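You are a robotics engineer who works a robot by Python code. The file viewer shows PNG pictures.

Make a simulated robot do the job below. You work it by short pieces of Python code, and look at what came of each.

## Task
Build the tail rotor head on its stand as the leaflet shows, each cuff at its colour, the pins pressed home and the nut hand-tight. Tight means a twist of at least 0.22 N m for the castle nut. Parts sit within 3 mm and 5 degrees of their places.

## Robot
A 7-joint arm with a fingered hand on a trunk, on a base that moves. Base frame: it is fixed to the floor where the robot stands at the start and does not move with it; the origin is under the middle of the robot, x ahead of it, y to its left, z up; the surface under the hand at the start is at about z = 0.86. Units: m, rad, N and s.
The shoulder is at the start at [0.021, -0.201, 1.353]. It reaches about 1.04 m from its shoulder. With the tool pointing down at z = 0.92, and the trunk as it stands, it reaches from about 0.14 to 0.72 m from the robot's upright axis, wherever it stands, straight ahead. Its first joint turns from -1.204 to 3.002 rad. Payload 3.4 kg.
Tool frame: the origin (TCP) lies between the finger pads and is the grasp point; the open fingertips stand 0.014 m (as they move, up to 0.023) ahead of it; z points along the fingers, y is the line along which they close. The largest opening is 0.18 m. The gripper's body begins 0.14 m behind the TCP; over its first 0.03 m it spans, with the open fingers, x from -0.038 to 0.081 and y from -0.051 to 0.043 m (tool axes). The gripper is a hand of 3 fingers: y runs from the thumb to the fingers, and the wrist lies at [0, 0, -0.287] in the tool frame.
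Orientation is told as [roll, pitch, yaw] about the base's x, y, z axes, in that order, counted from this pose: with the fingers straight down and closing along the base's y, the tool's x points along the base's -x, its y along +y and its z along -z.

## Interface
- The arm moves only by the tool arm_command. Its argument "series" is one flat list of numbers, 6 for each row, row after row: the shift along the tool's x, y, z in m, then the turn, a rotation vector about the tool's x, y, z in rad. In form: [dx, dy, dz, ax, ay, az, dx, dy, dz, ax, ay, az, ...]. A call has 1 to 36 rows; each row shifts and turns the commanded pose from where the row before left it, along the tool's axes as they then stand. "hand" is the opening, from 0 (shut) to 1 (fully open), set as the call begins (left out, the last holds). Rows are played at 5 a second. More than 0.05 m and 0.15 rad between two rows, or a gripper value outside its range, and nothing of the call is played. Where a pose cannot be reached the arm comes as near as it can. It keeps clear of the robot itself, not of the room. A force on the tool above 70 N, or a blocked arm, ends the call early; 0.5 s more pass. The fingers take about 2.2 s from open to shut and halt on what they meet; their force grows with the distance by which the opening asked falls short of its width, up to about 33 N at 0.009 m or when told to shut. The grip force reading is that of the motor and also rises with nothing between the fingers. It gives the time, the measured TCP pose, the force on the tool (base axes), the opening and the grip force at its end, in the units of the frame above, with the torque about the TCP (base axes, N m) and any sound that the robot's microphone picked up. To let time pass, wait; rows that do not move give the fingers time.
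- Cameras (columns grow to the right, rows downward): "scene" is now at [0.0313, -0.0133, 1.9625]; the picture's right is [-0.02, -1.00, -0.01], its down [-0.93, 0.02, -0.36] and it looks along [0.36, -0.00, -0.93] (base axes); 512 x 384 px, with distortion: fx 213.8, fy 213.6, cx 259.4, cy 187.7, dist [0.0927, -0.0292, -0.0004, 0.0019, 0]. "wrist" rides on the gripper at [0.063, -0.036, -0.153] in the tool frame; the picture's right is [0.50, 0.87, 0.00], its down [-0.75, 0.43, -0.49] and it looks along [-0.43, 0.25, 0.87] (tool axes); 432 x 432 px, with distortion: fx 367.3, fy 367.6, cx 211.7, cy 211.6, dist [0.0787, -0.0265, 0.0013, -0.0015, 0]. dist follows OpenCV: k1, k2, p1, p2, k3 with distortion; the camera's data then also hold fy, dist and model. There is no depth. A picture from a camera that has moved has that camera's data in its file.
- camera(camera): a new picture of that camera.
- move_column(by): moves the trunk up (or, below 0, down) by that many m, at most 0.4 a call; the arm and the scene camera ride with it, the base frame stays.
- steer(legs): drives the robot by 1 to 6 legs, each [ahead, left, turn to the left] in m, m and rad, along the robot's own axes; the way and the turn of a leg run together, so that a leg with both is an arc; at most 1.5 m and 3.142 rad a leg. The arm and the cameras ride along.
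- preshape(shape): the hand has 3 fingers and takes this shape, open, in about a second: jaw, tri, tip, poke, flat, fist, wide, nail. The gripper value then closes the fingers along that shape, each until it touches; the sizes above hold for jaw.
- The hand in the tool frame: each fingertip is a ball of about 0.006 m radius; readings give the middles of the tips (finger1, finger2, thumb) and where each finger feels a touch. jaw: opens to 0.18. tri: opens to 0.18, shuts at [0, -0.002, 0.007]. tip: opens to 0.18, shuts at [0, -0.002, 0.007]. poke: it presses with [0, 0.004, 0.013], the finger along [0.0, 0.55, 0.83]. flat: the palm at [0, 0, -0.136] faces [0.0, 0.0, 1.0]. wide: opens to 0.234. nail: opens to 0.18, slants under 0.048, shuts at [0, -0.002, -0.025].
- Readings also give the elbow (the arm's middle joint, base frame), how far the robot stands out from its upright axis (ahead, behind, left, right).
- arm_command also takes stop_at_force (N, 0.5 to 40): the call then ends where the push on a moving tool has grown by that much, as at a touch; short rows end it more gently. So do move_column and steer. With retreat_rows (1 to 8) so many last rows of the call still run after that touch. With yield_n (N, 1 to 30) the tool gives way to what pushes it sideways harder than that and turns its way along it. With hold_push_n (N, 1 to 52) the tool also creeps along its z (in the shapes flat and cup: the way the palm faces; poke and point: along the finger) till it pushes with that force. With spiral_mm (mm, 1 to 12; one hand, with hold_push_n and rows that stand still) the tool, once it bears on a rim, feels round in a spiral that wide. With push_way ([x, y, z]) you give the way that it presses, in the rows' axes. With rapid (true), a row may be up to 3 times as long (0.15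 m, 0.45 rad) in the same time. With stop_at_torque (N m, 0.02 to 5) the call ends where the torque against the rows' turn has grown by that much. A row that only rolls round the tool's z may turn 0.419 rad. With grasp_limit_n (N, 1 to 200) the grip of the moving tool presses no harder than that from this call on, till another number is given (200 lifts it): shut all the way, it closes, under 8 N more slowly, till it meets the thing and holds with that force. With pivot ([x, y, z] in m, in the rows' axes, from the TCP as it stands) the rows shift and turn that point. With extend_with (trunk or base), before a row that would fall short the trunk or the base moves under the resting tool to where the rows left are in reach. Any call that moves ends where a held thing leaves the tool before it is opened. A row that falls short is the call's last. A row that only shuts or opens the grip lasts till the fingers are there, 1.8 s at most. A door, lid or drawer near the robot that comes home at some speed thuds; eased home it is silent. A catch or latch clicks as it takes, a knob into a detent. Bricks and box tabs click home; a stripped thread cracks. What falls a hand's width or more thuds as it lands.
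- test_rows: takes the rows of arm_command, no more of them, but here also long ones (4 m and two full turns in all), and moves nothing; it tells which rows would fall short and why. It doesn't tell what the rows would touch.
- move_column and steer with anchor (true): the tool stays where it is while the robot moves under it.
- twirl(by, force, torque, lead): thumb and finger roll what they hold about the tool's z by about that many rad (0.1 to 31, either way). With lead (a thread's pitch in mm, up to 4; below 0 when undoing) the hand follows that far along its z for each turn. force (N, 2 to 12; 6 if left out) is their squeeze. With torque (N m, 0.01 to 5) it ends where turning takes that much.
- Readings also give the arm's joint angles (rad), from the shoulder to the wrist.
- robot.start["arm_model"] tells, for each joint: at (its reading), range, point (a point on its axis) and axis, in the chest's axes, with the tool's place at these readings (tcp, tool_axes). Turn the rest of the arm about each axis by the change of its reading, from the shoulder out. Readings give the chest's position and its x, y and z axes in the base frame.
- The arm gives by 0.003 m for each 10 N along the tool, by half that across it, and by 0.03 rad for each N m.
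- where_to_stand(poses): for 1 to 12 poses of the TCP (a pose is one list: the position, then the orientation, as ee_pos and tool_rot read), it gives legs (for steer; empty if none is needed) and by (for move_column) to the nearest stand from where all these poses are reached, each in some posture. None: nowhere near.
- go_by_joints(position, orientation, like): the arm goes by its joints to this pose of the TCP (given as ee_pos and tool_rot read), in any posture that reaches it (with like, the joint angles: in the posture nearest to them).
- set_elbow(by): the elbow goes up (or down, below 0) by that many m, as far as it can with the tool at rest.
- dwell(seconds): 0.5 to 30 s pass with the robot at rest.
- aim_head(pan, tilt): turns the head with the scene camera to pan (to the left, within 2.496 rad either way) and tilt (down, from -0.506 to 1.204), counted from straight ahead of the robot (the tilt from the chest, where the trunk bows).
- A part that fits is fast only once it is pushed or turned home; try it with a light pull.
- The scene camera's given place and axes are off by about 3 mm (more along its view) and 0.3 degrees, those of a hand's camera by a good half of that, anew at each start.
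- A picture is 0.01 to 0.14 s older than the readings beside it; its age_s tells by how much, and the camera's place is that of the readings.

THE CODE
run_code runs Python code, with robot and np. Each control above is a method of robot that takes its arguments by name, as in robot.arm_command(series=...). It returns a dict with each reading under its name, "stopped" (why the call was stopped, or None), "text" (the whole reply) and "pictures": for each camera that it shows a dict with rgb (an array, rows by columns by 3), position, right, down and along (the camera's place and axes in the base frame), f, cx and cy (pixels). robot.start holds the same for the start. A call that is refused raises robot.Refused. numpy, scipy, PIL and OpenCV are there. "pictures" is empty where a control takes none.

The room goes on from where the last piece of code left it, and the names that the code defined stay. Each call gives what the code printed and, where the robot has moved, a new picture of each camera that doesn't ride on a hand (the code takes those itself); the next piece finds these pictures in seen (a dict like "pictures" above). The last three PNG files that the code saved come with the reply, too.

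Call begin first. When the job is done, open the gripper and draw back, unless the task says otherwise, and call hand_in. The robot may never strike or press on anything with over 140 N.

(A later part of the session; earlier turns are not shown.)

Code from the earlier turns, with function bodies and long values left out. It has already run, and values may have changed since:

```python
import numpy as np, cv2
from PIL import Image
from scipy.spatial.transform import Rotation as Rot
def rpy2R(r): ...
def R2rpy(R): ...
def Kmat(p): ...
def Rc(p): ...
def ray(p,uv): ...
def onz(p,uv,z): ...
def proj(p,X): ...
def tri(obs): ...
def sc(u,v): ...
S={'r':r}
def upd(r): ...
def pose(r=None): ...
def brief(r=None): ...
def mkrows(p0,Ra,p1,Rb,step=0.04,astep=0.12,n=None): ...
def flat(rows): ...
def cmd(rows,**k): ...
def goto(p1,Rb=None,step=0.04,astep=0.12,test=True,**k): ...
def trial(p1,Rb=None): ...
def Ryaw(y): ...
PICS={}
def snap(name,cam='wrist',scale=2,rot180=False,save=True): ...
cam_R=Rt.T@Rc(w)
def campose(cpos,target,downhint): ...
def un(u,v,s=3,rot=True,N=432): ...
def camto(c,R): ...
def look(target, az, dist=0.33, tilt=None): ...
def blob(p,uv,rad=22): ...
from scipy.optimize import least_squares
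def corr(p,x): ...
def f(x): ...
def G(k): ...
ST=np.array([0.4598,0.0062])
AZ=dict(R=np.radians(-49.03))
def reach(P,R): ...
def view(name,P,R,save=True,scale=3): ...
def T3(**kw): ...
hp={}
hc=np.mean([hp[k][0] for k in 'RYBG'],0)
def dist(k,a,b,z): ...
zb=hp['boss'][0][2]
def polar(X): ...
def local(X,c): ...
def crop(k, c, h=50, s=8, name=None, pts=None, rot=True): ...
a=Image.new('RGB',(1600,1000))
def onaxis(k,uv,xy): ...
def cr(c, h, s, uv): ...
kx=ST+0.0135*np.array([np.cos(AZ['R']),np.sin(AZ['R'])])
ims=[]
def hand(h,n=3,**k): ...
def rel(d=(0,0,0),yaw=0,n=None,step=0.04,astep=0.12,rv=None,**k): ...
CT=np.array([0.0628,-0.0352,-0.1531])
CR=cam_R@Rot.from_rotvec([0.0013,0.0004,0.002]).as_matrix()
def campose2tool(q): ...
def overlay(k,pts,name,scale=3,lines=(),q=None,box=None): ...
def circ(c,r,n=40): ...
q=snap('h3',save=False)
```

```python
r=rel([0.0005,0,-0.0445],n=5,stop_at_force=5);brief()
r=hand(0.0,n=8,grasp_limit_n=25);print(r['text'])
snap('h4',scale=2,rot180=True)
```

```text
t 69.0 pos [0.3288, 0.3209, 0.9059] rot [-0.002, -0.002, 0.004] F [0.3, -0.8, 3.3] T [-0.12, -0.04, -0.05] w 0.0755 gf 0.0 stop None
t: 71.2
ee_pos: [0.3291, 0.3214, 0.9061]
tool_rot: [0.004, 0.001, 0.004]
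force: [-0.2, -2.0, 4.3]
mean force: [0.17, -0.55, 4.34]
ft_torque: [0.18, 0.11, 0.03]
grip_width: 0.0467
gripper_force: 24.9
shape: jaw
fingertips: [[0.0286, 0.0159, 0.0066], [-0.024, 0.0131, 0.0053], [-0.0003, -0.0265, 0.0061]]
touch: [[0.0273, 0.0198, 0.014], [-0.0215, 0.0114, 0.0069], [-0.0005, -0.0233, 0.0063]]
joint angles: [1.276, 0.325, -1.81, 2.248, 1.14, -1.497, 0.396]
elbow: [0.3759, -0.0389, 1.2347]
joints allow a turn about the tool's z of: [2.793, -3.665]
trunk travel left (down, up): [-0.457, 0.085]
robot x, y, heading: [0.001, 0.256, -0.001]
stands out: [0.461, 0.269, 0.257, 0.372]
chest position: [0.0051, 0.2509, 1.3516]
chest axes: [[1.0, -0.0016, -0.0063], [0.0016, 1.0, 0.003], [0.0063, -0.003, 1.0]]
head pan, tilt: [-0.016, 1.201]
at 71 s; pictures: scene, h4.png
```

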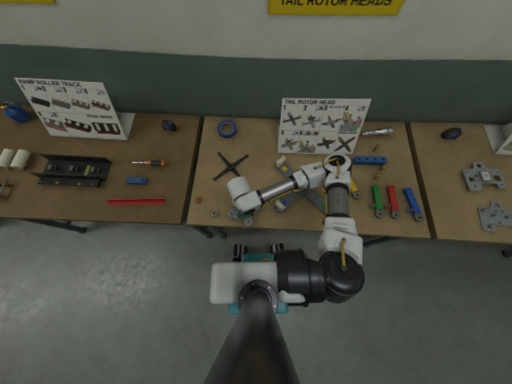

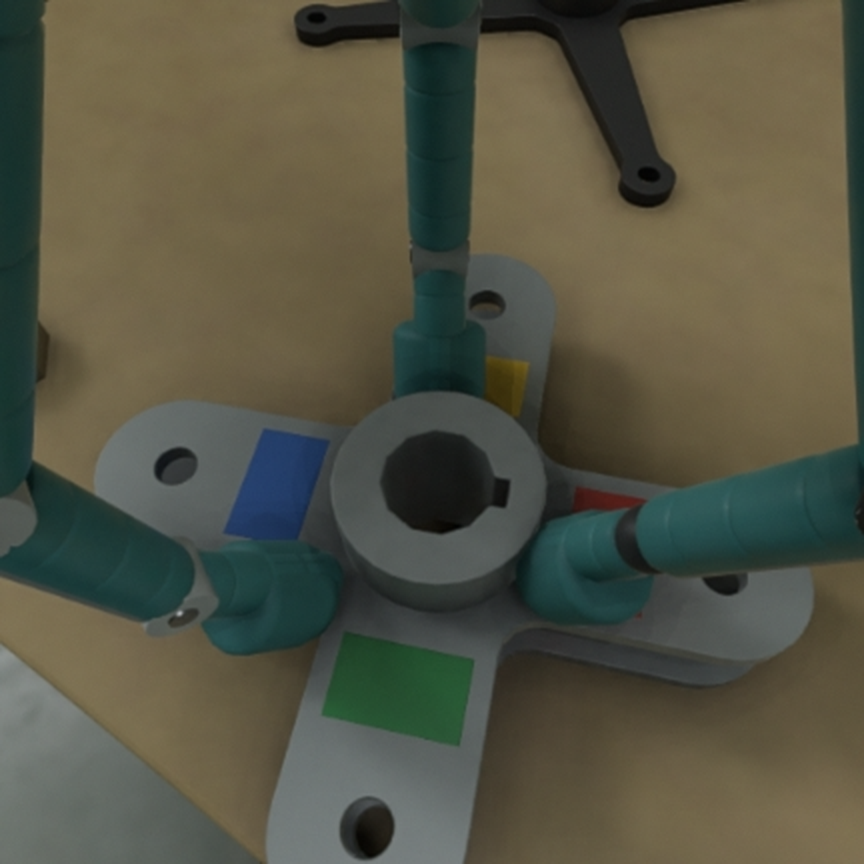

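```python
hand(0.38,n=4)
r=rel([0.0,0,0.0035]);brief()
r=hand(0.0,n=8,grasp_limit_n=25);brief();print(r['fingertips'],r.get('touch'))
snap('h4',scale=2,rot180=True)
```

```text
t 74.3 pos [0.329, 0.32, 0.9071] rot [0.001, 0.001, 0.002] F [0.8, -0.2, -0.1] T [-0.03, -0.02, -0.01] w 0.0676 gf 0.0 stop None
t 77.7 pos [0.3293, 0.3197, 0.9068] rot [0.001, 0.001, 0.0] F [0.5, 0.1, 0.1] T [0.04, 0.01, 0.01] w 0.0421 gf 25.1 stop None
[[0.0225, 0.014, 0.0075], [-0.0224, 0.0137, 0.0073], [-0.0001, -0.0254, 0.0061]] [[0.02, 0.0121, 0.0069], [-0.0197, 0.0128, 0.0064], [0.0002, -0.0229, 0.007]]
at 78 s; pictures: scene, h4.png
```

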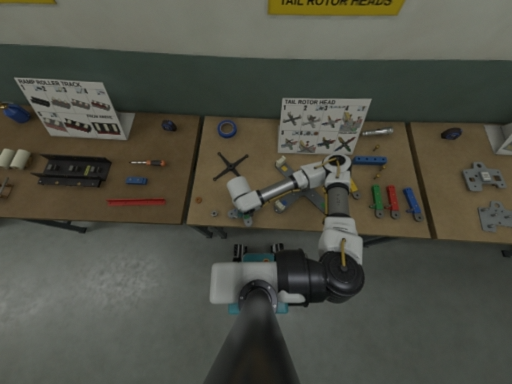

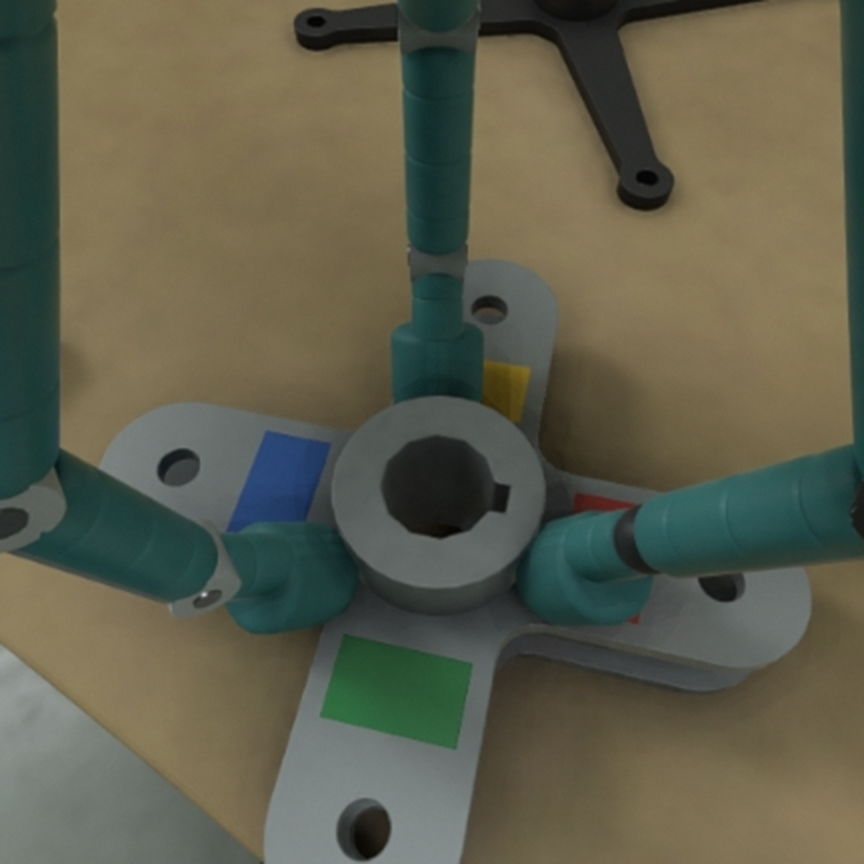

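```python
r=rel([0,0,0.024],n=4);r=upd(robot.dwell(seconds=1));brief();print(r.get('mean force'),r['fingertips'],r.get('touch'))
snap('h5',scale=3,rot180=True)
```

```text
t 80.5 pos [0.3294, 0.3219, 0.933] rot [-0.001, 0.001, 0.002] F [-0.4, -0.4, -6.4] T [0.02, -0.01, 0.0] w 0.0422 gf 25.5 stop None
[-0.19, 0.2, -7.01] [[0.026, 0.0138, 0.0081], [-0.0199, 0.0136, 0.0058], [-0.0001, -0.0254, 0.0061]] [[0.0228, 0.0122, 0.0083], [-0.0173, 0.012, 0.0056], [0.0003, -0.0229, 0.0065]]
at 81 s; pictures: scene, h5.png
```

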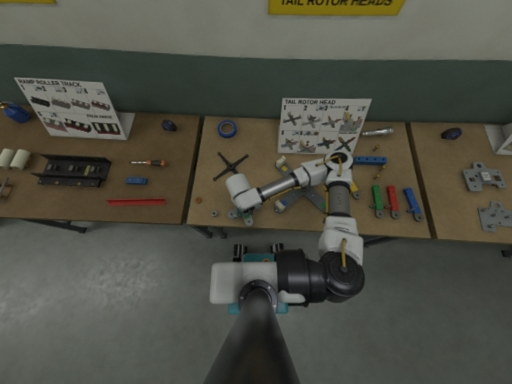

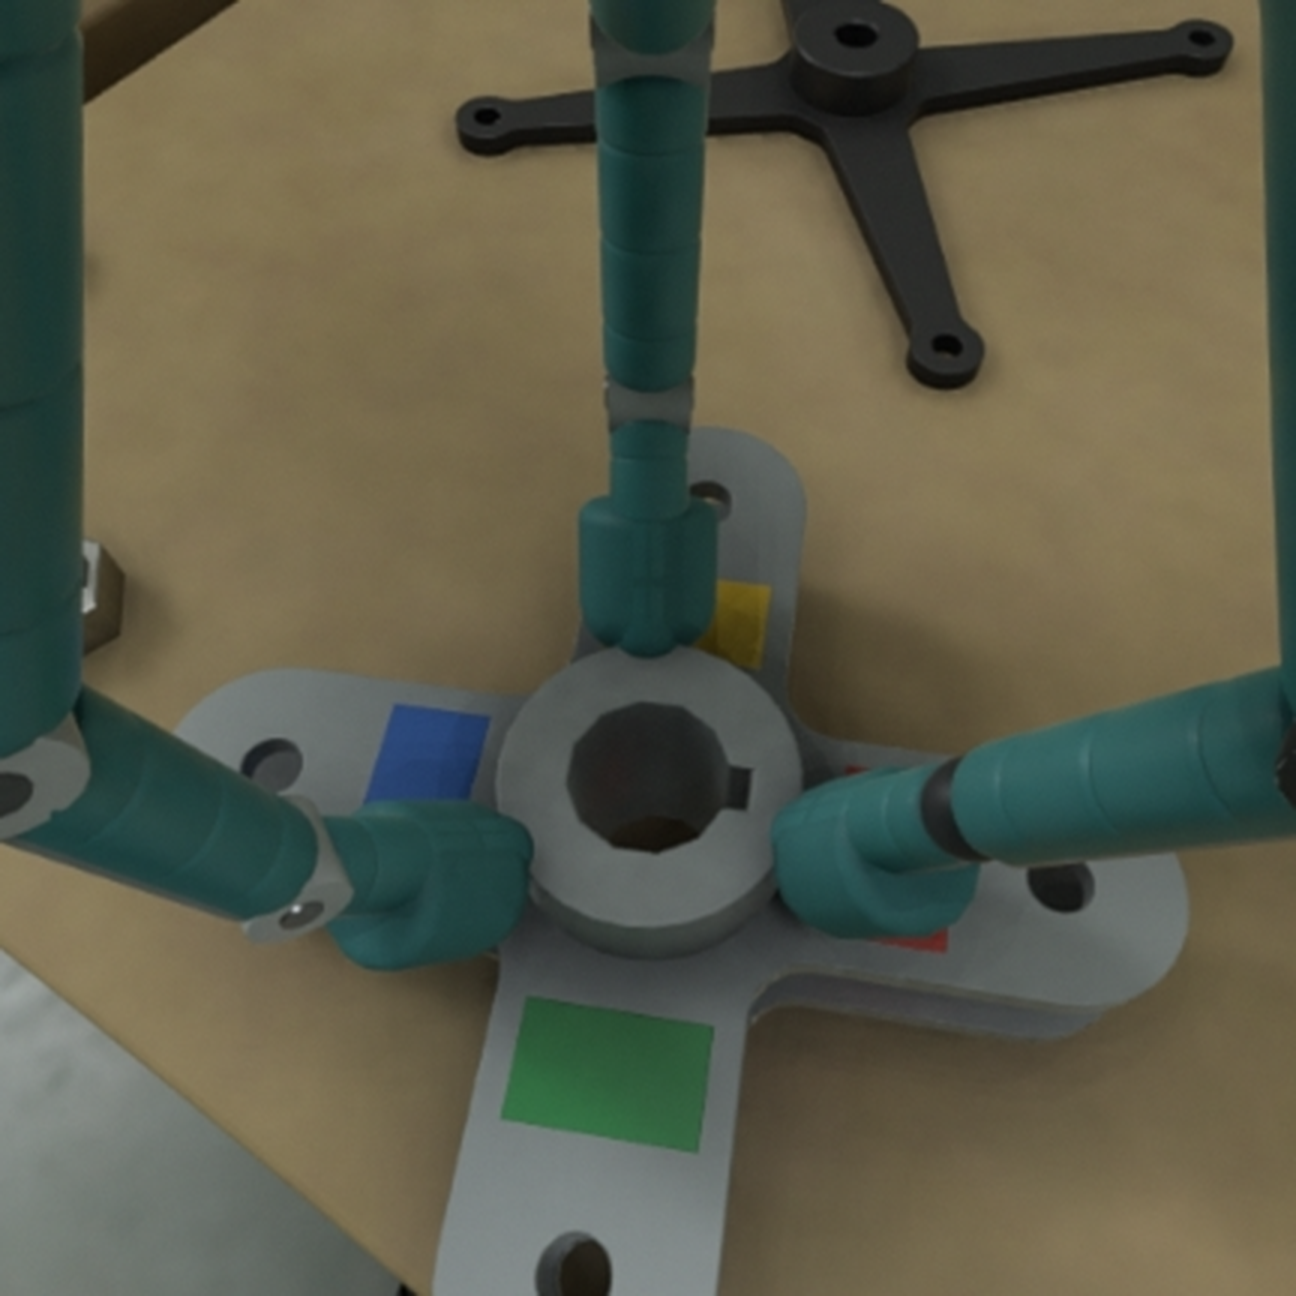

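```python
r=rel([0,0,-0.02],n=4,stop_at_force=7,hand=0.0,grasp_limit_n=200);brief();print(r['fingertips'],r.get('touch'))
snap('h6',scale=2,rot180=True)
```

```text
t 82.1 pos [0.3293, 0.3206, 0.9185] rot [0.001, 0.003, 0.004] F [0.5, -0.4, -5.3] T [0.07, 0.07, 0.05] w 0.0419 gf 33.7 stop stopped in row 4: the force on the tool changed by as much as was asked; the commanded pose now lies on the row's line, as far along as the tool got
[[0.0252, 0.0139, 0.0069], [-0.0205, 0.0129, 0.006], [0.0002, -0.026, 0.0065]] [[0.0234, 0.0118, 0.0066], [-0.0171, 0.0123, 0.0056], [0.0, -0.0243, 0.0058]]
at 82 s; pictures: scene, h6.png
```

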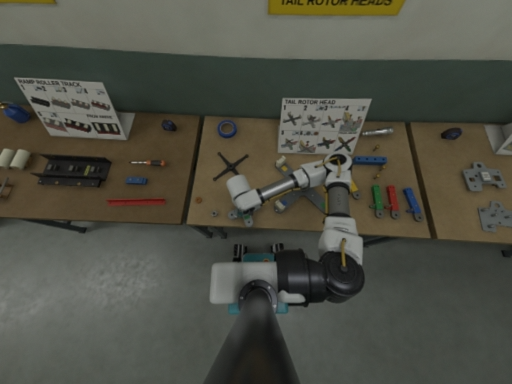

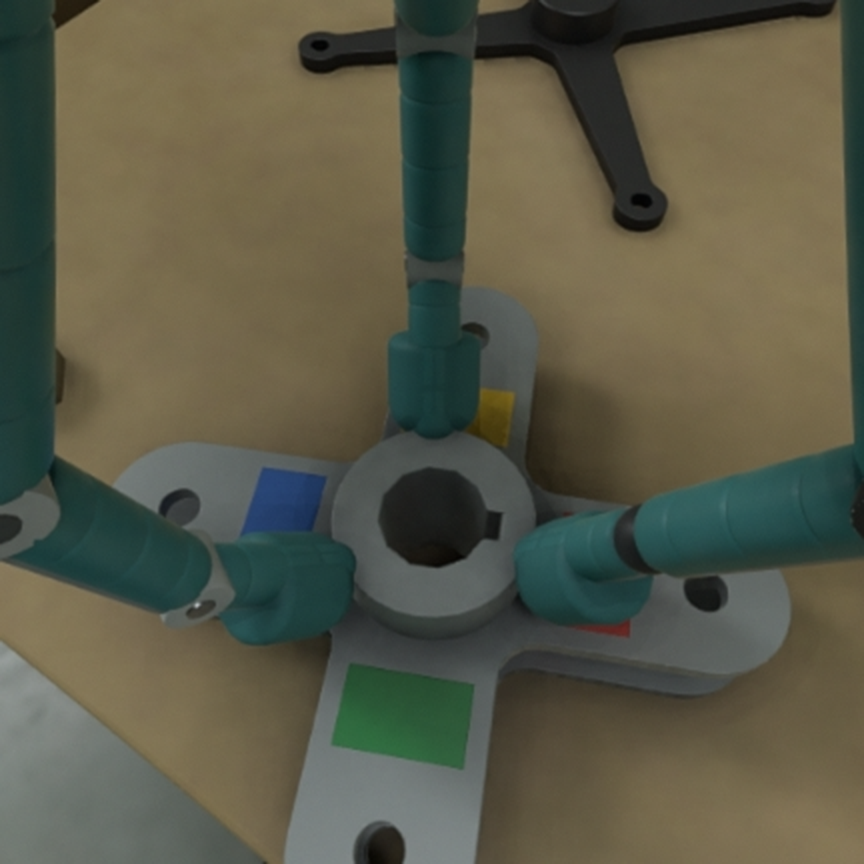

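```python
r=rel([0,0,-0.0025],n=2);r=upd(robot.dwell(seconds=0.5));brief()
hand(0.36,n=4);brief();print(S['r']['fingertips'])
q=snap('h7',scale=3,rot180=True)
```

```text
t 83.2 pos [0.3292, 0.3205, 0.918] rot [0.001, 0.003, 0.004] F [-1.1, -0.9, -2.6] T [0.02, 0.07, 0.06] w 0.0429 gf 33.0 stop None
t 85.4 pos [0.3292, 0.3205, 0.9184] rot [0.001, 0.003, 0.004] F [0.0, 0.3, 0.4] T [0.0, -0.01, -0.04] w 0.0645 gf 0.1 stop None
[[0.0337, 0.0197, 0.007], [-0.0345, 0.0198, 0.0075], [0.0003, -0.0395, 0.0084]]
at 85 s; pictures: scene, h7.png
```

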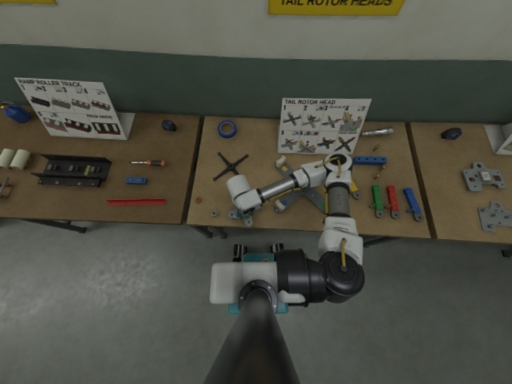

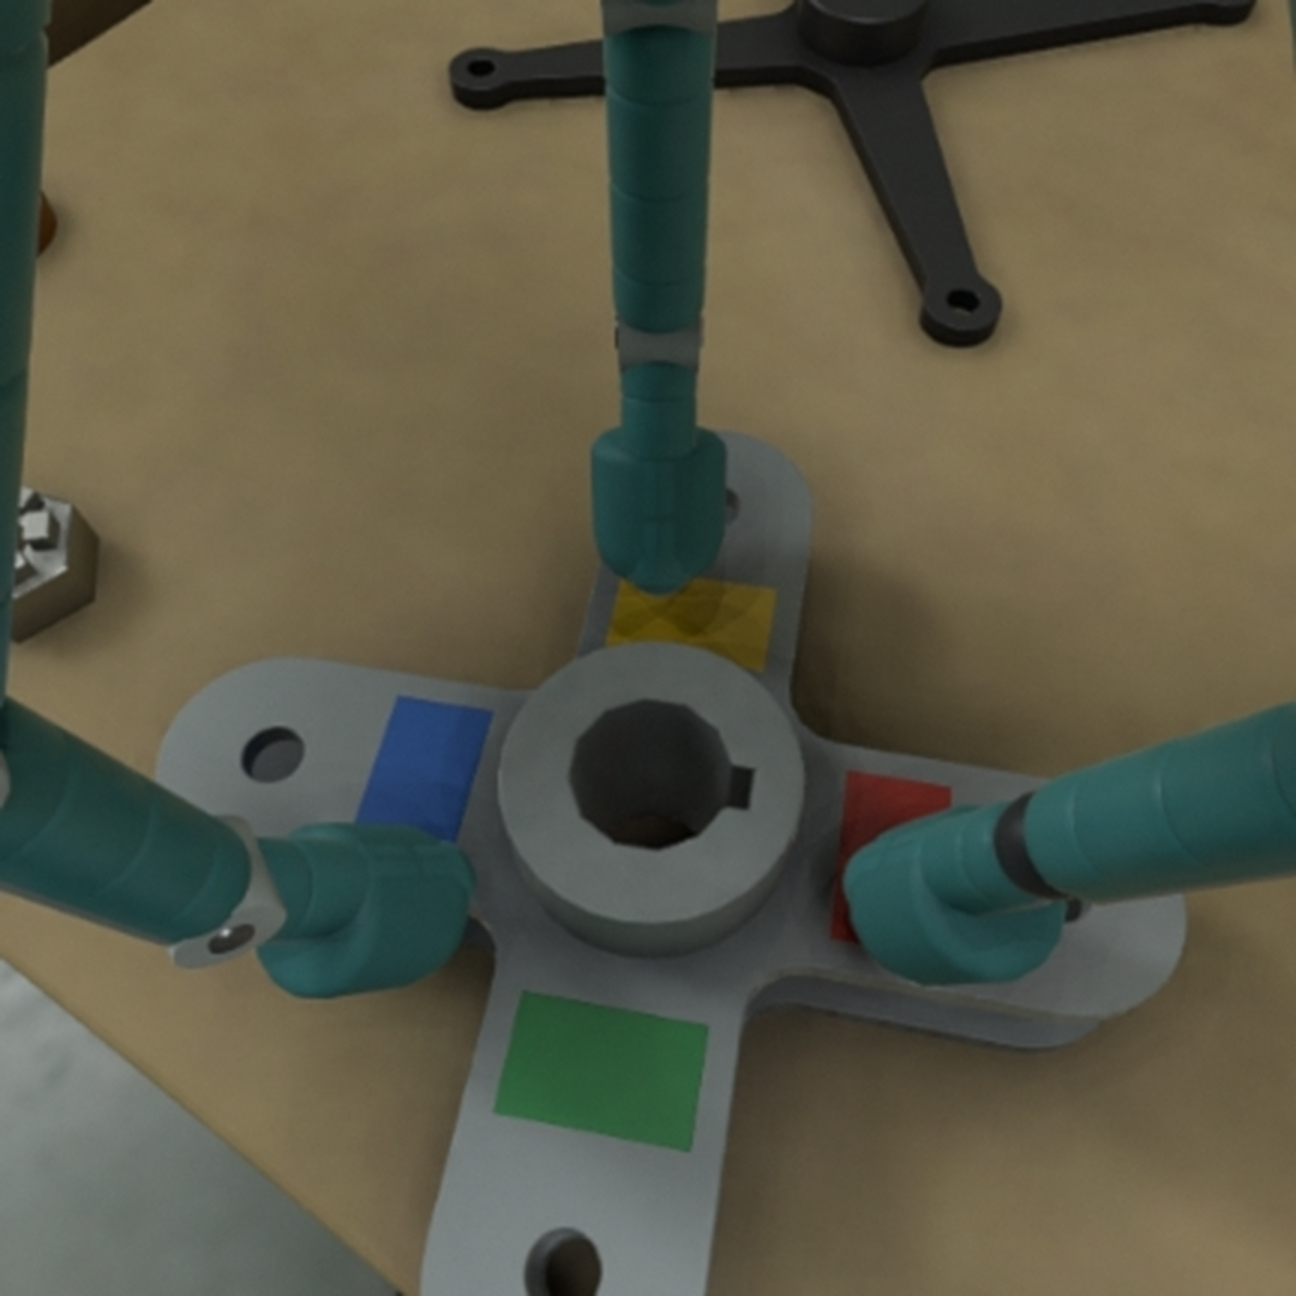

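```python
def Rz(a): return Rot.from_rotvec([0,0,a]).as_matrix()
hyaw=np.radians(-70.8)
q=G('h1')
c1=np.mean([onz(q,un(*uv),hc[2]) for uv in [(953.5,536),(594.5,364),(423.5,723),(781,894)]],0)
for uv in [(675,774),(790,735),(815,804),(699,844),(474,639),(545,616),(584,731),(515,756)]:
    print(Rz(-hyaw)@(onz(q,un(*uv),hc[2])-c1))
HM={'boss':np.array([0,0,0.0198])}
for i,c in enumerate('RYBG'):
    Q=Rz(i*np.pi/2);HM[c]=Q@[0.0685,0,0]
    HM[c+'il']=Q@[0.0305,0.0148,0];HM[c+'ir']=Q@[0.0305,-0.0148,0];HM[c+'ol']=Q@[0.0485,0.0148,0];HM[c+'or']=Q@[0.0485,-0.0148,0]
def fitpose(q,model,obs,p0,Rinit,mode='full',pr=False):
    ks=list(obs);M=np.array([model[k] for k in ks]);U=np.array([un(*obs[k]) for k in ks])
    def mk(x):
        if mode=='full': return p0+x[:3],Rot.from_rotvec(x[3:6]).as_matrix()@Rinit
        if mode=='xyzyaw': return p0+x[:3],Rz(x[3])@Rinit
        if mode=='xyyaw': return p0+np.r_[x[:2],0],Rz(x[2])@Rinit
    def f(x):
        P,R=mk(x);return (proj(q,P+M@R.T)-U).ravel()
    s=least_squares(f,np.zeros(dict(full=6,xyzyaw=4,xyyaw=3)[mode]),x_scale=0.001)
    P,R=mk(s.x)
    if pr: print(dict(zip(ks,np.round(s.fun.reshape(-1,2),1).tolist())))
    return P,R,np.sqrt(np.mean(s.fun**2))
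def eul(R): return np.degrees(Rot.from_matrix(R).as_euler('xyz'))
def intool(k,X):
    pt,Rt=campose2tool(PICS[k]);return Rt.T@(X-pt)
for k,o in [('h7',dict(boss=(651,774),B=(273,754),G=(563,1267),Gir=(523,991),Gil=(709,1025),Gol=(691,1151),Gor=(494,1112),Bor=(398,695),Bir=(493,711),Yor=(777,590),Ril=(847,772),Rol=(951,788))),
  ('h5',dict(boss=(648,777),B=(273,764),R=(1061,884),G=(574,1271),Gir=(527,996),Gil=(714,1025),Gol=(698,1152),Gor=(501,1118),Bor=(394,704),Bir=(490,716),Yor=(771,586)))]:
    P,R,e=fitpose(G(k),HM,o,hc,Rz(hyaw),pr=True);print(k,P,eul(R),e,'boss top in tool',intool(k,P+R@HM['boss']),campose2tool(PICS[k])[0])
```

```text
[-0.0147 -0.0322  0.    ]
[ 0.015  -0.0326  0.    ]
[ 0.0151 -0.0504  0.    ]
[-0.0149 -0.0502  0.    ]
[-0.05    0.0152  0.    ]
[-0.0318  0.0148  0.    ]
[-0.0322 -0.0149  0.    ]
[-0.0501 -0.015   0.    ]
{'boss': [0.6, -2.0], 'B': [1.3, 0.4], 'G': [0.4, -4.8], 'Gir': [-0.8, 1.8], 'Gil': [0.1, 1.2], 'Gol': [0.6, 1.2], 'Gor': [-0.9, 1.5], 'Bor': [-1.9, -0.1], 'Bir': [-2.5, -0.2], 'Yor': [-0.4, 0.5], 'Ril': [1.9, 1.0], 'Rol': [1.3, 0.3]}
h7 [0.3257 0.3222 0.892 ] [  3.7683  -0.2484 -70.5858] 1.5276067842674292 boss top in tool [ 0.0057 -0.0002  0.0055] [0.3302 0.3221 0.9172]
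{'boss': [0.6, -2.4], 'B': [2.3, -0.4], 'R': [-0.4, 0.0], 'G': [0.2, -3.7], 'Gir': [-0.6, 1.8], 'Gil': [0.8, 1.4], 'Gol': [0.8, 2.0], 'Gor': [-0.9, 1.9], 'Bor': [-1.5, 0.1], 'Bir': [-2.0, -0.4], 'Yor': [0.6, 0.0]}
h5 [0.3251 0.3219 0.9048] [  4.7303  -0.7923 -69.2299] 1.4799843931772505 boss top in tool [0.0061 0.0001 0.0067] [0.3297 0.3215 0.9312]
at 85 s; pictures: none, as the robot has not moved
```

```python
for i,c in enumerate('RYBG'):
    Q=Rz(i*np.pi/2)
    HM[c+'il']=Q@[0.0322,0.015,0];HM[c+'ir']=Q@[0.0322,-0.015,0];HM[c+'ol']=Q@[0.0502,0.015,0];HM[c+'or']=Q@[0.0502,-0.015,0]
for k,o in [('h7',dict(boss=(651,774),B=(273,754),Gir=(523,991),Gil=(709,1025),Gol=(691,1151),Gor=(494,1112),Bor=(398,695),Bir=(493,711),Yor=(777,590),Ril=(847,772),Rol=(951,788))),
  ('h5',dict(boss=(648,777),B=(273,764),R=(1061,884),Gir=(527,996),Gil=(714,1025),Gol=(698,1152),Gor=(501,1118),Bor=(394,704),Bir=(490,716),Yor=(771,586)))]:
    P,R,e=fitpose(G(k),HM,o,hc,Rz(hyaw),pr=True);print(k,P,eul(R),e,'boss top in tool',intool(k,P+R@HM['boss']),campose2tool(PICS[k])[0])
```

```text
{'boss': [-0.2, 0.2], 'B': [0.0, 0.2], 'Gir': [-0.1, 0.1], 'Gil': [0.1, -0.4], 'Gol': [0.3, -0.2], 'Gor': [-0.1, -0.0], 'Bor': [-0.0, -0.2], 'Bir': [-0.3, -0.1], 'Yor': [0.3, 0.0], 'Ril': [-0.0, 0.5], 'Rol': [0.1, -0.0]}
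h7 [0.3268 0.3228 0.8894] [  0.7665   0.268  -70.2435] 0.20010622793814434 boss top in tool [0.0036 0.0006 0.0081] [0.3302 0.3221 0.9172]
{'boss': [-0.4, 0.1], 'B': [0.4, -0.2], 'R': [0.2, 0.8], 'Gir': [-0.1, -0.0], 'Gil': [0.3, -0.6], 'Gol': [0.4, -0.2], 'Gor': [-0.1, 0.0], 'Bor': [-0.4, 0.3], 'Bir': [-0.4, -0.1], 'Yor': [-0.1, -0.1]}
h5 [0.3261 0.322  0.9032] [  1.6433  -0.9237 -69.2635] 0.32226303140172124 boss top in tool [0.0042 0.0007 0.0082] [0.3297 0.3215 0.9312]
at 85 s; pictures: none, as the robot has not moved
```

```python
r=rel([-0.0034,0.0006,-0.0095],n=3,stop_at_force=3);brief()
r=hand(0.0,n=10,grasp_limit_n=200);brief();print(r['fingertips'],r.get('touch'))
snap('h8',save=False)
r=rel([0,0,0.007],n=10);r=upd(robot.dwell(seconds=1));brief();print(r.get('mean force'),r['fingertips'],r.get('touch'))
snap('h9',save=False)
r=upd(robot.dwell(seconds=4));brief();print(r.get('mean force'),r['fingertips'],r.get('touch'))
snap('h10',save=False)
def strip(ks,name='a.png',box=None,s=2):
    ims=[]
    for k in ks:
        im=Image.fromarray(PICS[k]['rgb']).rotate(180)
        if box: im=im.crop(box)
        ims.append(np.array(im.resize((im.width*s,im.height*s),Image.LANCZOS)))
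    Image.fromarray(np.hstack(ims)).save(name)
strip(['h8','h9','h10'],box=(140,170,300,400),s=3)
```

```text
t 86.4 pos [0.3273, 0.3209, 0.9067] rot [-0.005, -0.005, 0.004] F [-0.3, -0.2, 2.6] T [0.04, -0.06, 0.03] w 0.0645 gf 0.0 stop None
t 88.9 pos [0.3258, 0.3214, 0.907] rot [-0.004, -0.005, 0.004] F [-0.1, -1.0, -0.1] T [0.05, -0.03, -0.03] w 0.0446 gf 33.0 stop None
[[0.0236, 0.0149, 0.0058], [-0.0232, 0.0131, 0.0051], [0.0, -0.0247, 0.0062]] [[0.0214, 0.013, 0.0058], [-0.0215, 0.0138, 0.0072], [0.0003, -0.0215, 0.0063]]
t 92.0 pos [0.3261, 0.3227, 0.9111] rot [-0.004, -0.005, 0.004] F [-0.5, -1.0, -7.2] T [0.0, -0.03, -0.01] w 0.0446 gf 32.8 stop None
[0.2, -0.03, -6.8] [[0.0242, 0.0139, 0.0064], [-0.0232, 0.0131, 0.0051], [0.0, -0.0247, 0.0062]] [[0.0216, 0.0128, 0.006], [-0.0214, 0.0138, 0.0058], [-0.0006, -0.0217, 0.0056]]
t 96.0 pos [0.3261, 0.3227, 0.9111] rot [-0.004, -0.005, 0.004] F [0.8, 0.1, -6.3] T [-0.05, -0.01, 0.02] w 0.0441 gf 33.0 stop None
[-0.04, 0.09, -6.98] [[0.0242, 0.0139, 0.0064], [-0.023, 0.0126, 0.0061], [0.0003, -0.0266, 0.0063]] [[0.0216, 0.0117, 0.0054], [-0.0212, 0.0123, 0.0065], [-0.0002, -0.0233, 0.0062]]
at 96 s; pictures: scene, a.png
```

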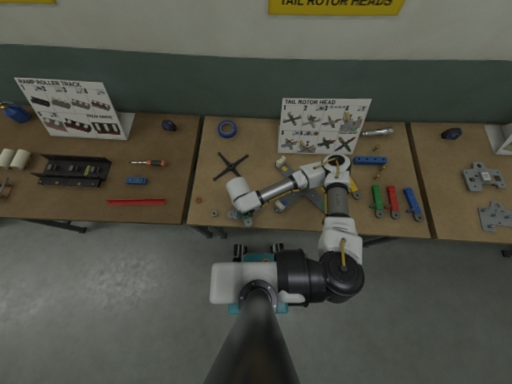

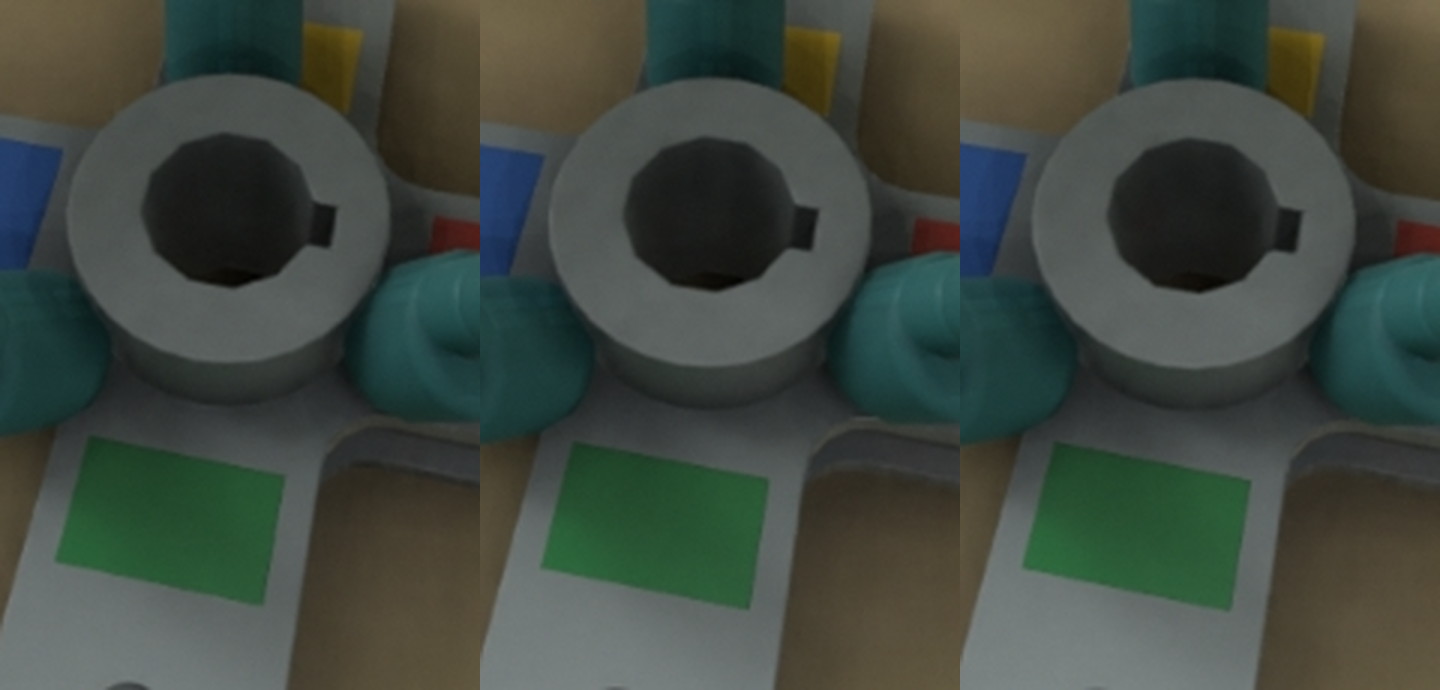

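```python
def smooth(p1,Rb=None,n=20,**k):
    p0,Ra=pose()
    if Rb is None: Rb=Ra
    rv=Rot.from_matrix(Ra.T@Rb).as_rotvec(); d=np.array(p1)-p0
    s=(1-np.cos(np.linspace(0,np.pi,n+1)))/2;ds=np.diff(s);rows=[];R=Ra.copy()
    for x in ds:
        rows.append(list(R.T@d*x)+list(rv*x));R=R@Rot.from_rotvec(rv*x).as_matrix()
    return cmd(rows,**k)
smooth([0.335,0.32,0.985],n=20);brief();snap('h11',save=False)
smooth([0.44,0.16,0.99],Ryaw(np.radians(21.0)),n=26);brief();snap('h12',save=False)
strip(['h10','h11','h12'],box=(140,170,300,400),s=3)
```

```text
t 100.5 pos [0.3367, 0.3188, 0.9872] rot [-0.004, -0.005, 0.004] F [0.0, 0.3, -6.7] T [0.0, -0.01, 0.01] w 0.044 gf 32.5 stop None
t 105.9 pos [0.4405, 0.1588, 0.9877] rot [-0.001, 0.005, 0.361] F [0.4, -0.3, -6.5] T [-0.01, 0.0, 0.01] w 0.0442 gf 33.2 stop None
at 106 s; pictures: scene, a.png
```

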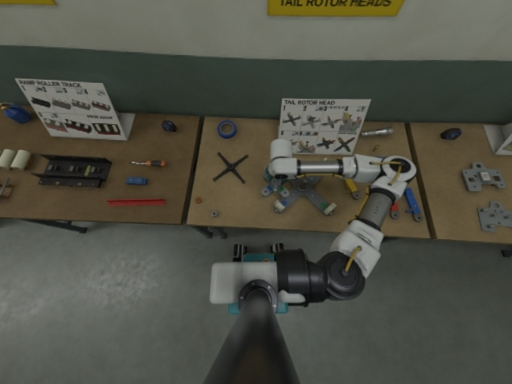

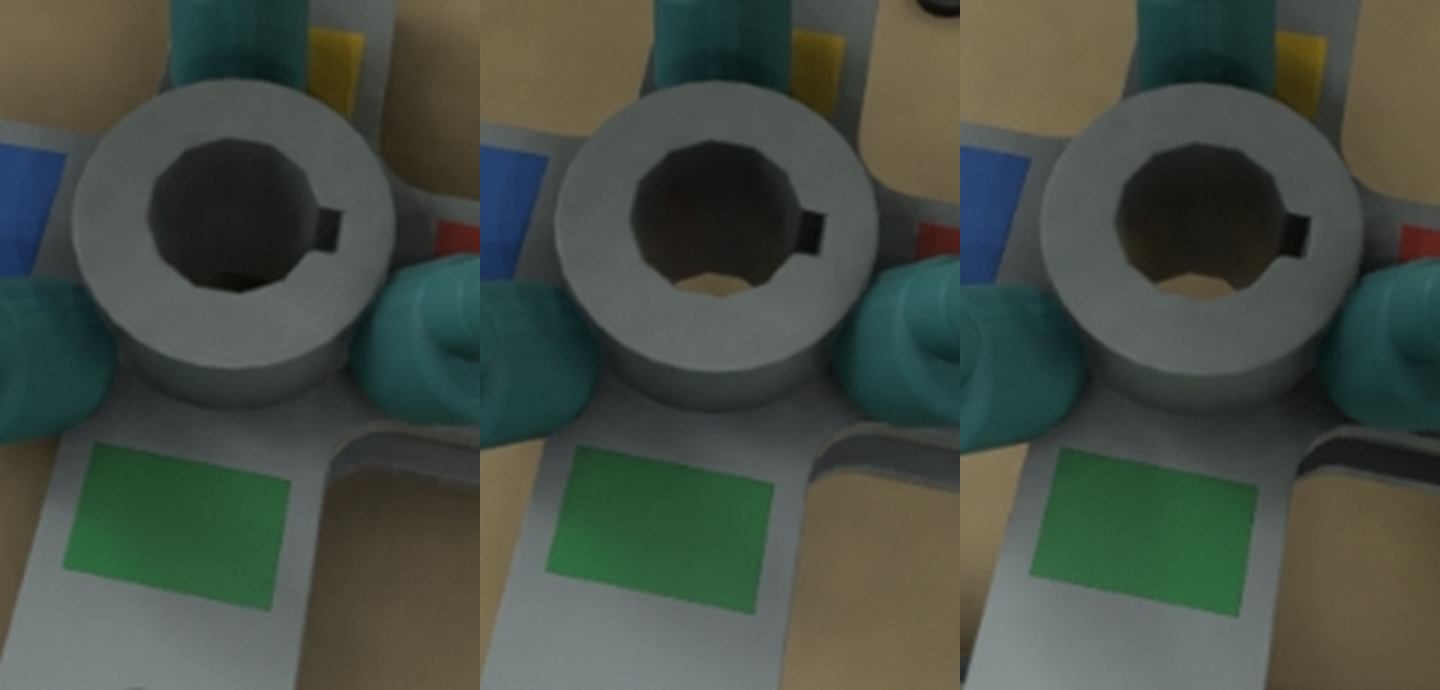

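```python
smooth([0.44,0.15,1.07],n=16);brief()
smooth([ST[0],ST[1],1.068],Ryaw(np.radians(21.0)),n=22);r=upd(robot.dwell(seconds=0.5));brief();snap('h13',save=False)
SM={c:np.r_[ST+0.1455*np.array([np.cos(AZ[c]),np.sin(AZ[c])]),0.8676] for c in 'RYBG'}
overlay('h13',list(SM.values())+[np.r_[ST,1.0033]],'a.png')
```

```text
t 109.5 pos [0.4393, 0.1501, 1.0712] rot [-0.001, 0.005, 0.361] F [-1.0, -0.2, -6.6] T [0.0, 0.02, 0.02] w 0.0442 gf 32.8 stop None
t 115.0 pos [0.461, 0.0051, 1.0678] rot [0.002, -0.001, 0.367] F [-0.2, -1.0, -6.0] T [0.01, 0.02, 0.01] w 0.0441 gf 33.3 stop None
at 115 s; pictures: scene, a.png
```

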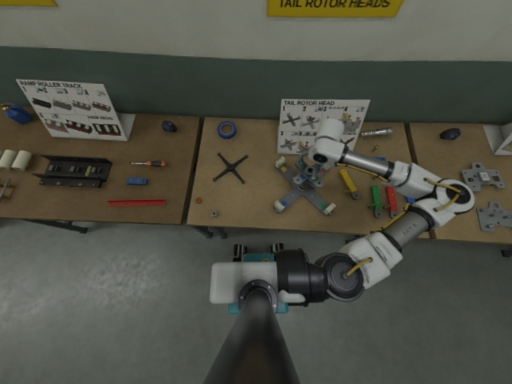

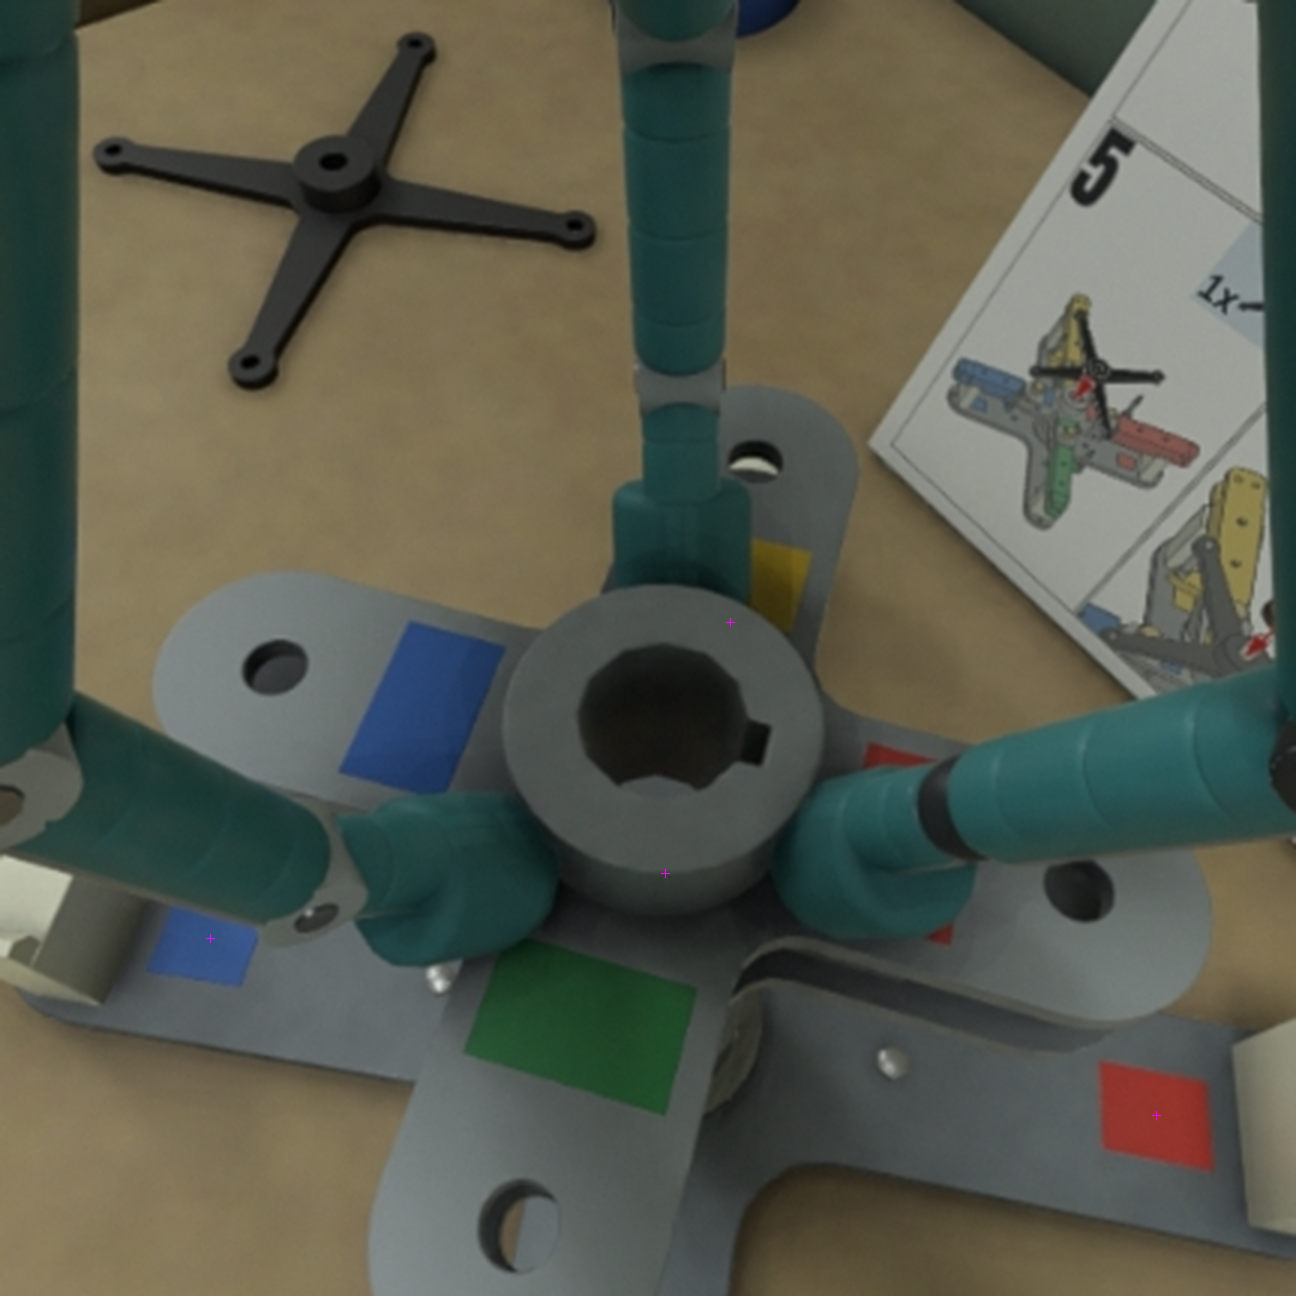

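```python
def hubfit(k,o):
    P,R,e=fitpose(G(k),HM,o,campose2tool(PICS[k])[0]-[0,0,0.018],Rz(AZ['R']),pr=True)
    print(k,P,eul(R),e,'boss top in tool',intool(k,P+R@HM['boss']),'bottom-ST',(P+R@[0,0,-0.03])[:2]-ST,'top-ST',(P+R@HM['boss'])[:2]-ST);return P,R
P,R=hubfit('h13',dict(boss=(662,720),B=(275,667),R=(1079,890),Y=(756,461),G=(519,1226),Gil=(696,989),Gol=(666,1115),Gor=(464,1053),Bor=(410,621),Bir=(505,646),Bol=(340,771),Yor=(811,551),Ril=(870,743)))
```

```text
{'boss': [-0.3, 0.2], 'B': [-0.1, 0.3], 'R': [-0.2, 0.5], 'Y': [-0.1, 0.6], 'G': [-0.2, 0.1], 'Gil': [-0.2, -0.1], 'Gol': [0.6, -0.2], 'Gor': [-0.1, -0.0], 'Bor': [0.1, -0.0], 'Bir': [-0.4, -0.3], 'Bol': [0.3, -0.3], 'Yor': [-0.2, -0.6], 'Ril': [0.8, -0.1]}
h13 [0.4595 0.0079 1.0506] [  0.3796   1.6621 -54.889 ] 0.3416050143914303 boss top in tool [-0.0005  0.0009 -0.0036] bottom-ST [-0.0006  0.0026] top-ST [-0.      0.0012]
at 115 s; pictures: none, as the robot has not moved
```

```python
from scipy.ndimage import map_coordinates, gaussian_filter
def seg(a,b,ds=0.002,trim=0.001):
    a=np.array(a,float);b=np.array(b,float);L=np.linalg.norm(b-a);t=(b-a)/L;n=max(2,int((L-2*trim)/ds)+1)
    s=np.linspace(trim,L-trim,n);return np.c_[a+s[:,None]*t,np.tile(t,(n,1))]
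def arc(c,r,a0=0,a1=2*np.pi,ds=0.002):
    n=max(6,int(abs(a1-a0)*r/ds));t=a0+(np.arange(n)+.5)/n*(a1-a0)
    return np.c_[np.array(c)+np.c_[r*np.cos(t),r*np.sin(t),0*t],-np.sin(t),np.cos(t),0*t]
def poly(pts,**k): return np.vstack([seg(pts[i],pts[(i+1)%len(pts)],**k) for i in range(len(pts))])
def rotE(E,Q,t=0): return np.c_[E[:,:3]@Q.T+t,E[:,3:]@Q.T]
def fingermask(rgb):
    hsv=cv2.cvtColor(cv2.GaussianBlur(rgb,(3,3),0),cv2.COLOR_RGB2HSV)
    m=((hsv[...,0]>=80)&(hsv[...,0]<=96)&(hsv[...,1]>90)).astype(np.uint8)
    m=cv2.morphologyEx(m,cv2.MORPH_OPEN,np.ones((3,3),np.uint8));m=cv2.morphologyEx(m,cv2.MORPH_CLOSE,np.ones((15,15),np.uint8))
    return cv2.dilate(m,np.ones((7,7),np.uint8))>0
def edgefind(q,Xw,Tw,w,thr=2.0):
    if 'sm' not in q:
        q['sm']=[gaussian_filter(np.sqrt(q['rgb'][...,i].astype(float)+4)*18,0.7) for i in range(3)];q['fm']=fingermask(q['rgb'])
    u=proj(q,Xw);t=proj(q,Xw+Tw*0.0005)-u;t/=np.linalg.norm(t,axis=1,keepdims=True)+1e-9;nrm=np.c_[-t[:,1],t[:,0]]
    s=np.arange(-w-0.5,w+0.51,0.25);pp=u[:,None,:]+s[None,:,None]*nrm[:,None,:]
    prof=np.stack([sum(map_coordinates(c,[pp[...,1]+e*t[:,1:2],pp[...,0]+e*t[:,0:1]],order=3,mode='nearest',prefilter=False) for e in (-0.8,0,0.8))/3 for c in q['sm']],-1)
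    g=np.linalg.norm(prof[:,2:]-prof[:,:-2],axis=2)/0.5;ss=s[1:-1]
    i=np.argmax(g*np.exp(-0.5*(ss/(w*1.0))**2),1);ar=np.arange(len(u))
    for _ in range(6):
        ic=np.clip(i,1,len(ss)-2);i=np.where(g[ar,ic+1]>g[ar,ic],ic+1,np.where(g[ar,ic-1]>g[ar,ic],ic-1,ic))
    ic=np.clip(i,1,len(ss)-2);a,b,c=g[ar,ic-1],g[ar,ic],g[ar,ic+1]
    off=ss[ic]+0.25*np.clip(0.5*(a-c)/(a-2*b+c-1e-9),-1,1)
    N=q['rgb'].shape[0];ui=np.clip(np.round(u).astype(int),0,N-1)
    ok=(i==ic)&(b>thr)&(u.min(1)>3)&(u.max(1)<N-4)&~q['fm'][ui[:,1],ui[:,0]]
    return ok,u+off[:,None]*nrm,nrm
def edgefit(q,E,P,R,mode='full',ws=(5,3,2,1.5),vis=None,info=False):
    qs=q if isinstance(q,list) else [q]
    for w in ws:
        data=[]
        for q in qs:
            Xw=P+E[:,:3]@R.T;ok,tg,nrm=edgefind(q,Xw,E[:,3:]@R.T,w)
            if vis is not None: ok&=vis(q,Xw,P,R)
            data.append((q,E[ok,:3],tg[ok],nrm[ok]))
        def mk(x):
            if mode=='full': return P+x[:3],Rot.from_rotvec(x[3:6]).as_matrix()@R
            if mode=='xyzyaw': return P+x[:3],Rz(x[3])@R
            if mode=='xyyaw': return P+np.r_[x[:2],0],Rz(x[2])@R
            if mode=='xyz': return P+x[:3],R
            if mode=='xy': return P+np.r_[x[:2],0],R
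        def f(x):
            P2,R2=mk(x);return np.concatenate([((proj(q,P2+M@R2.T)-tg)*nrm).sum(1) for q,M,tg,nrm in data if len(M)])
        s=least_squares(f,np.zeros(dict(full=6,xyzyaw=4,xyyaw=3,xyz=3,xy=2)[mode]),x_scale=0.001,loss='cauchy',f_scale=w/4)
        P,R=mk(s.x)
    return P,R,(int((abs(s.fun)<0.6).sum()),len(s.fun),round(float(np.median(abs(s.fun))),2))
def showE(k,items,name='a.png',scale=3,box=None,q=None):
    q=q or G(k);a=np.array(Image.fromarray(q['rgb']).rotate(180).resize((432*scale,432*scale),Image.LANCZOS))
    for j,(E,P,R) in enumerate(items):
        U=((431-proj(q,P+E[:,:3]@R.T))+.5)*scale-.5
        for u in U:
            if abs(u).max()<5000: cv2.circle(a,(int(round(u[0]*8)),int(round(u[1]*8))),9,[(255,255,0),(255,0,255),(0,255,255),(255,128,0),(255,255,255)][j%5],-1,cv2.LINE_AA,3)
    im=Image.fromarray(a)
    if box: im=im.crop(box)
    if name: im.save(name)
    return im
armE=np.vstack([poly([[0.0322,0.015,0],[0.0502,0.015,0],[0.0502,-0.015,0],[0.0322,-0.015,0]]),arc([0.0685,0,0],0.0052,ds=0.0012)])
HE_=np.vstack([rotE(armE,Rz(i*np.pi/2)) for i in range(4)]+[arc([0,0,0.0198],0.0238)])
def hubvis(q,Xw,P,R):
    o=R.T@(np.array(q['position'])-P);X=(Xw-P)@R;ok=np.ones(len(X),bool)
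    for z in np.linspace(0.002,0.0205,8):
        t=(z-X[:,2])/(o[2]-X[:,2]);Y=X+t[:,None]*(o-X);ok&=~((np.hypot(Y[:,0],Y[:,1])<0.025)&(X[:,2]<0.01))
    return ok
P,R,e=edgefit(G('h13'),HE_,P,R,vis=hubvis);print(P,eul(R),e)
def held(k,P,R):
    pt,Rt=campose2tool(PICS[k]);return Rt.T@(P-pt),Rt.T@R
def predict(k,h):
    pt,Rt=campose2tool(PICS[k]);return pt+Rt@h[0],Rt@h[1]
def moveobj(k,P,R,Pd,Rd,n=None,sm=True,**kw):
    # relative move that takes the held object from its pose (P,R) seen in picture k to (Pd,Rd)
    pt,Rt=campose2tool(PICS[k]);D=Rd@R.T;p1=Pd+D@(pt-P);d=p1-pt
    p0,Ra=pose()
    return smooth(p0+d,D@Ra,n=n,**kw) if sm else cmd(mkrows(p0,Ra,p0+d,D@Ra,n=n),**kw)
hh=held('h13',P,R)
moveobj('h13',P,R,np.r_[ST,1.048],Rz(AZ['R']),n=6)
r=rel([0,0,-0.05],n=12,stop_at_force=4);r=upd(robot.dwell(seconds=0.5));brief();snap('h14',save=False)
P,R,e=edgefit(G('h14'),HE_,*predict('h14',hh),vis=hubvis,ws=(8,5,3,2,1.5));print(P,eul(R),e);hh=held('h14',P,R)
mastE=np.vstack([arc([0,0,1.0033],0.005,ds=0.001)])
stE=np.vstack([rotE(poly([[0.1335,0.0105,0.8676],[0.1575,0.0105,0.8676],[0.1575,-0.0105,0.8676],[0.1335,-0.0105,0.8676]]),Rz(i*np.pi/2)) for i in range(4)])
showE('h14',[(HE_,P,R),(np.vstack([mastE,stE]),np.r_[ST,0],Rz(AZ['R']))])
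```

```text
[0.4595 0.008  1.0508] [ -0.0454   1.5384 -54.9083] (240, 253, 0.23)
t 120.6 pos [0.4602, 0.0055, 1.0146] rot [-0.024, -0.011, 0.471] F [-0.8, 0.3, -7.0] T [-0.01, -0.01, -0.06] w 0.0428 gf 32.5 stop None
[0.4593 0.0089 0.9985] [  0.3822  -1.3141 -49.0002] (245, 258, 0.26)
at 121 s; pictures: scene, a.png
```

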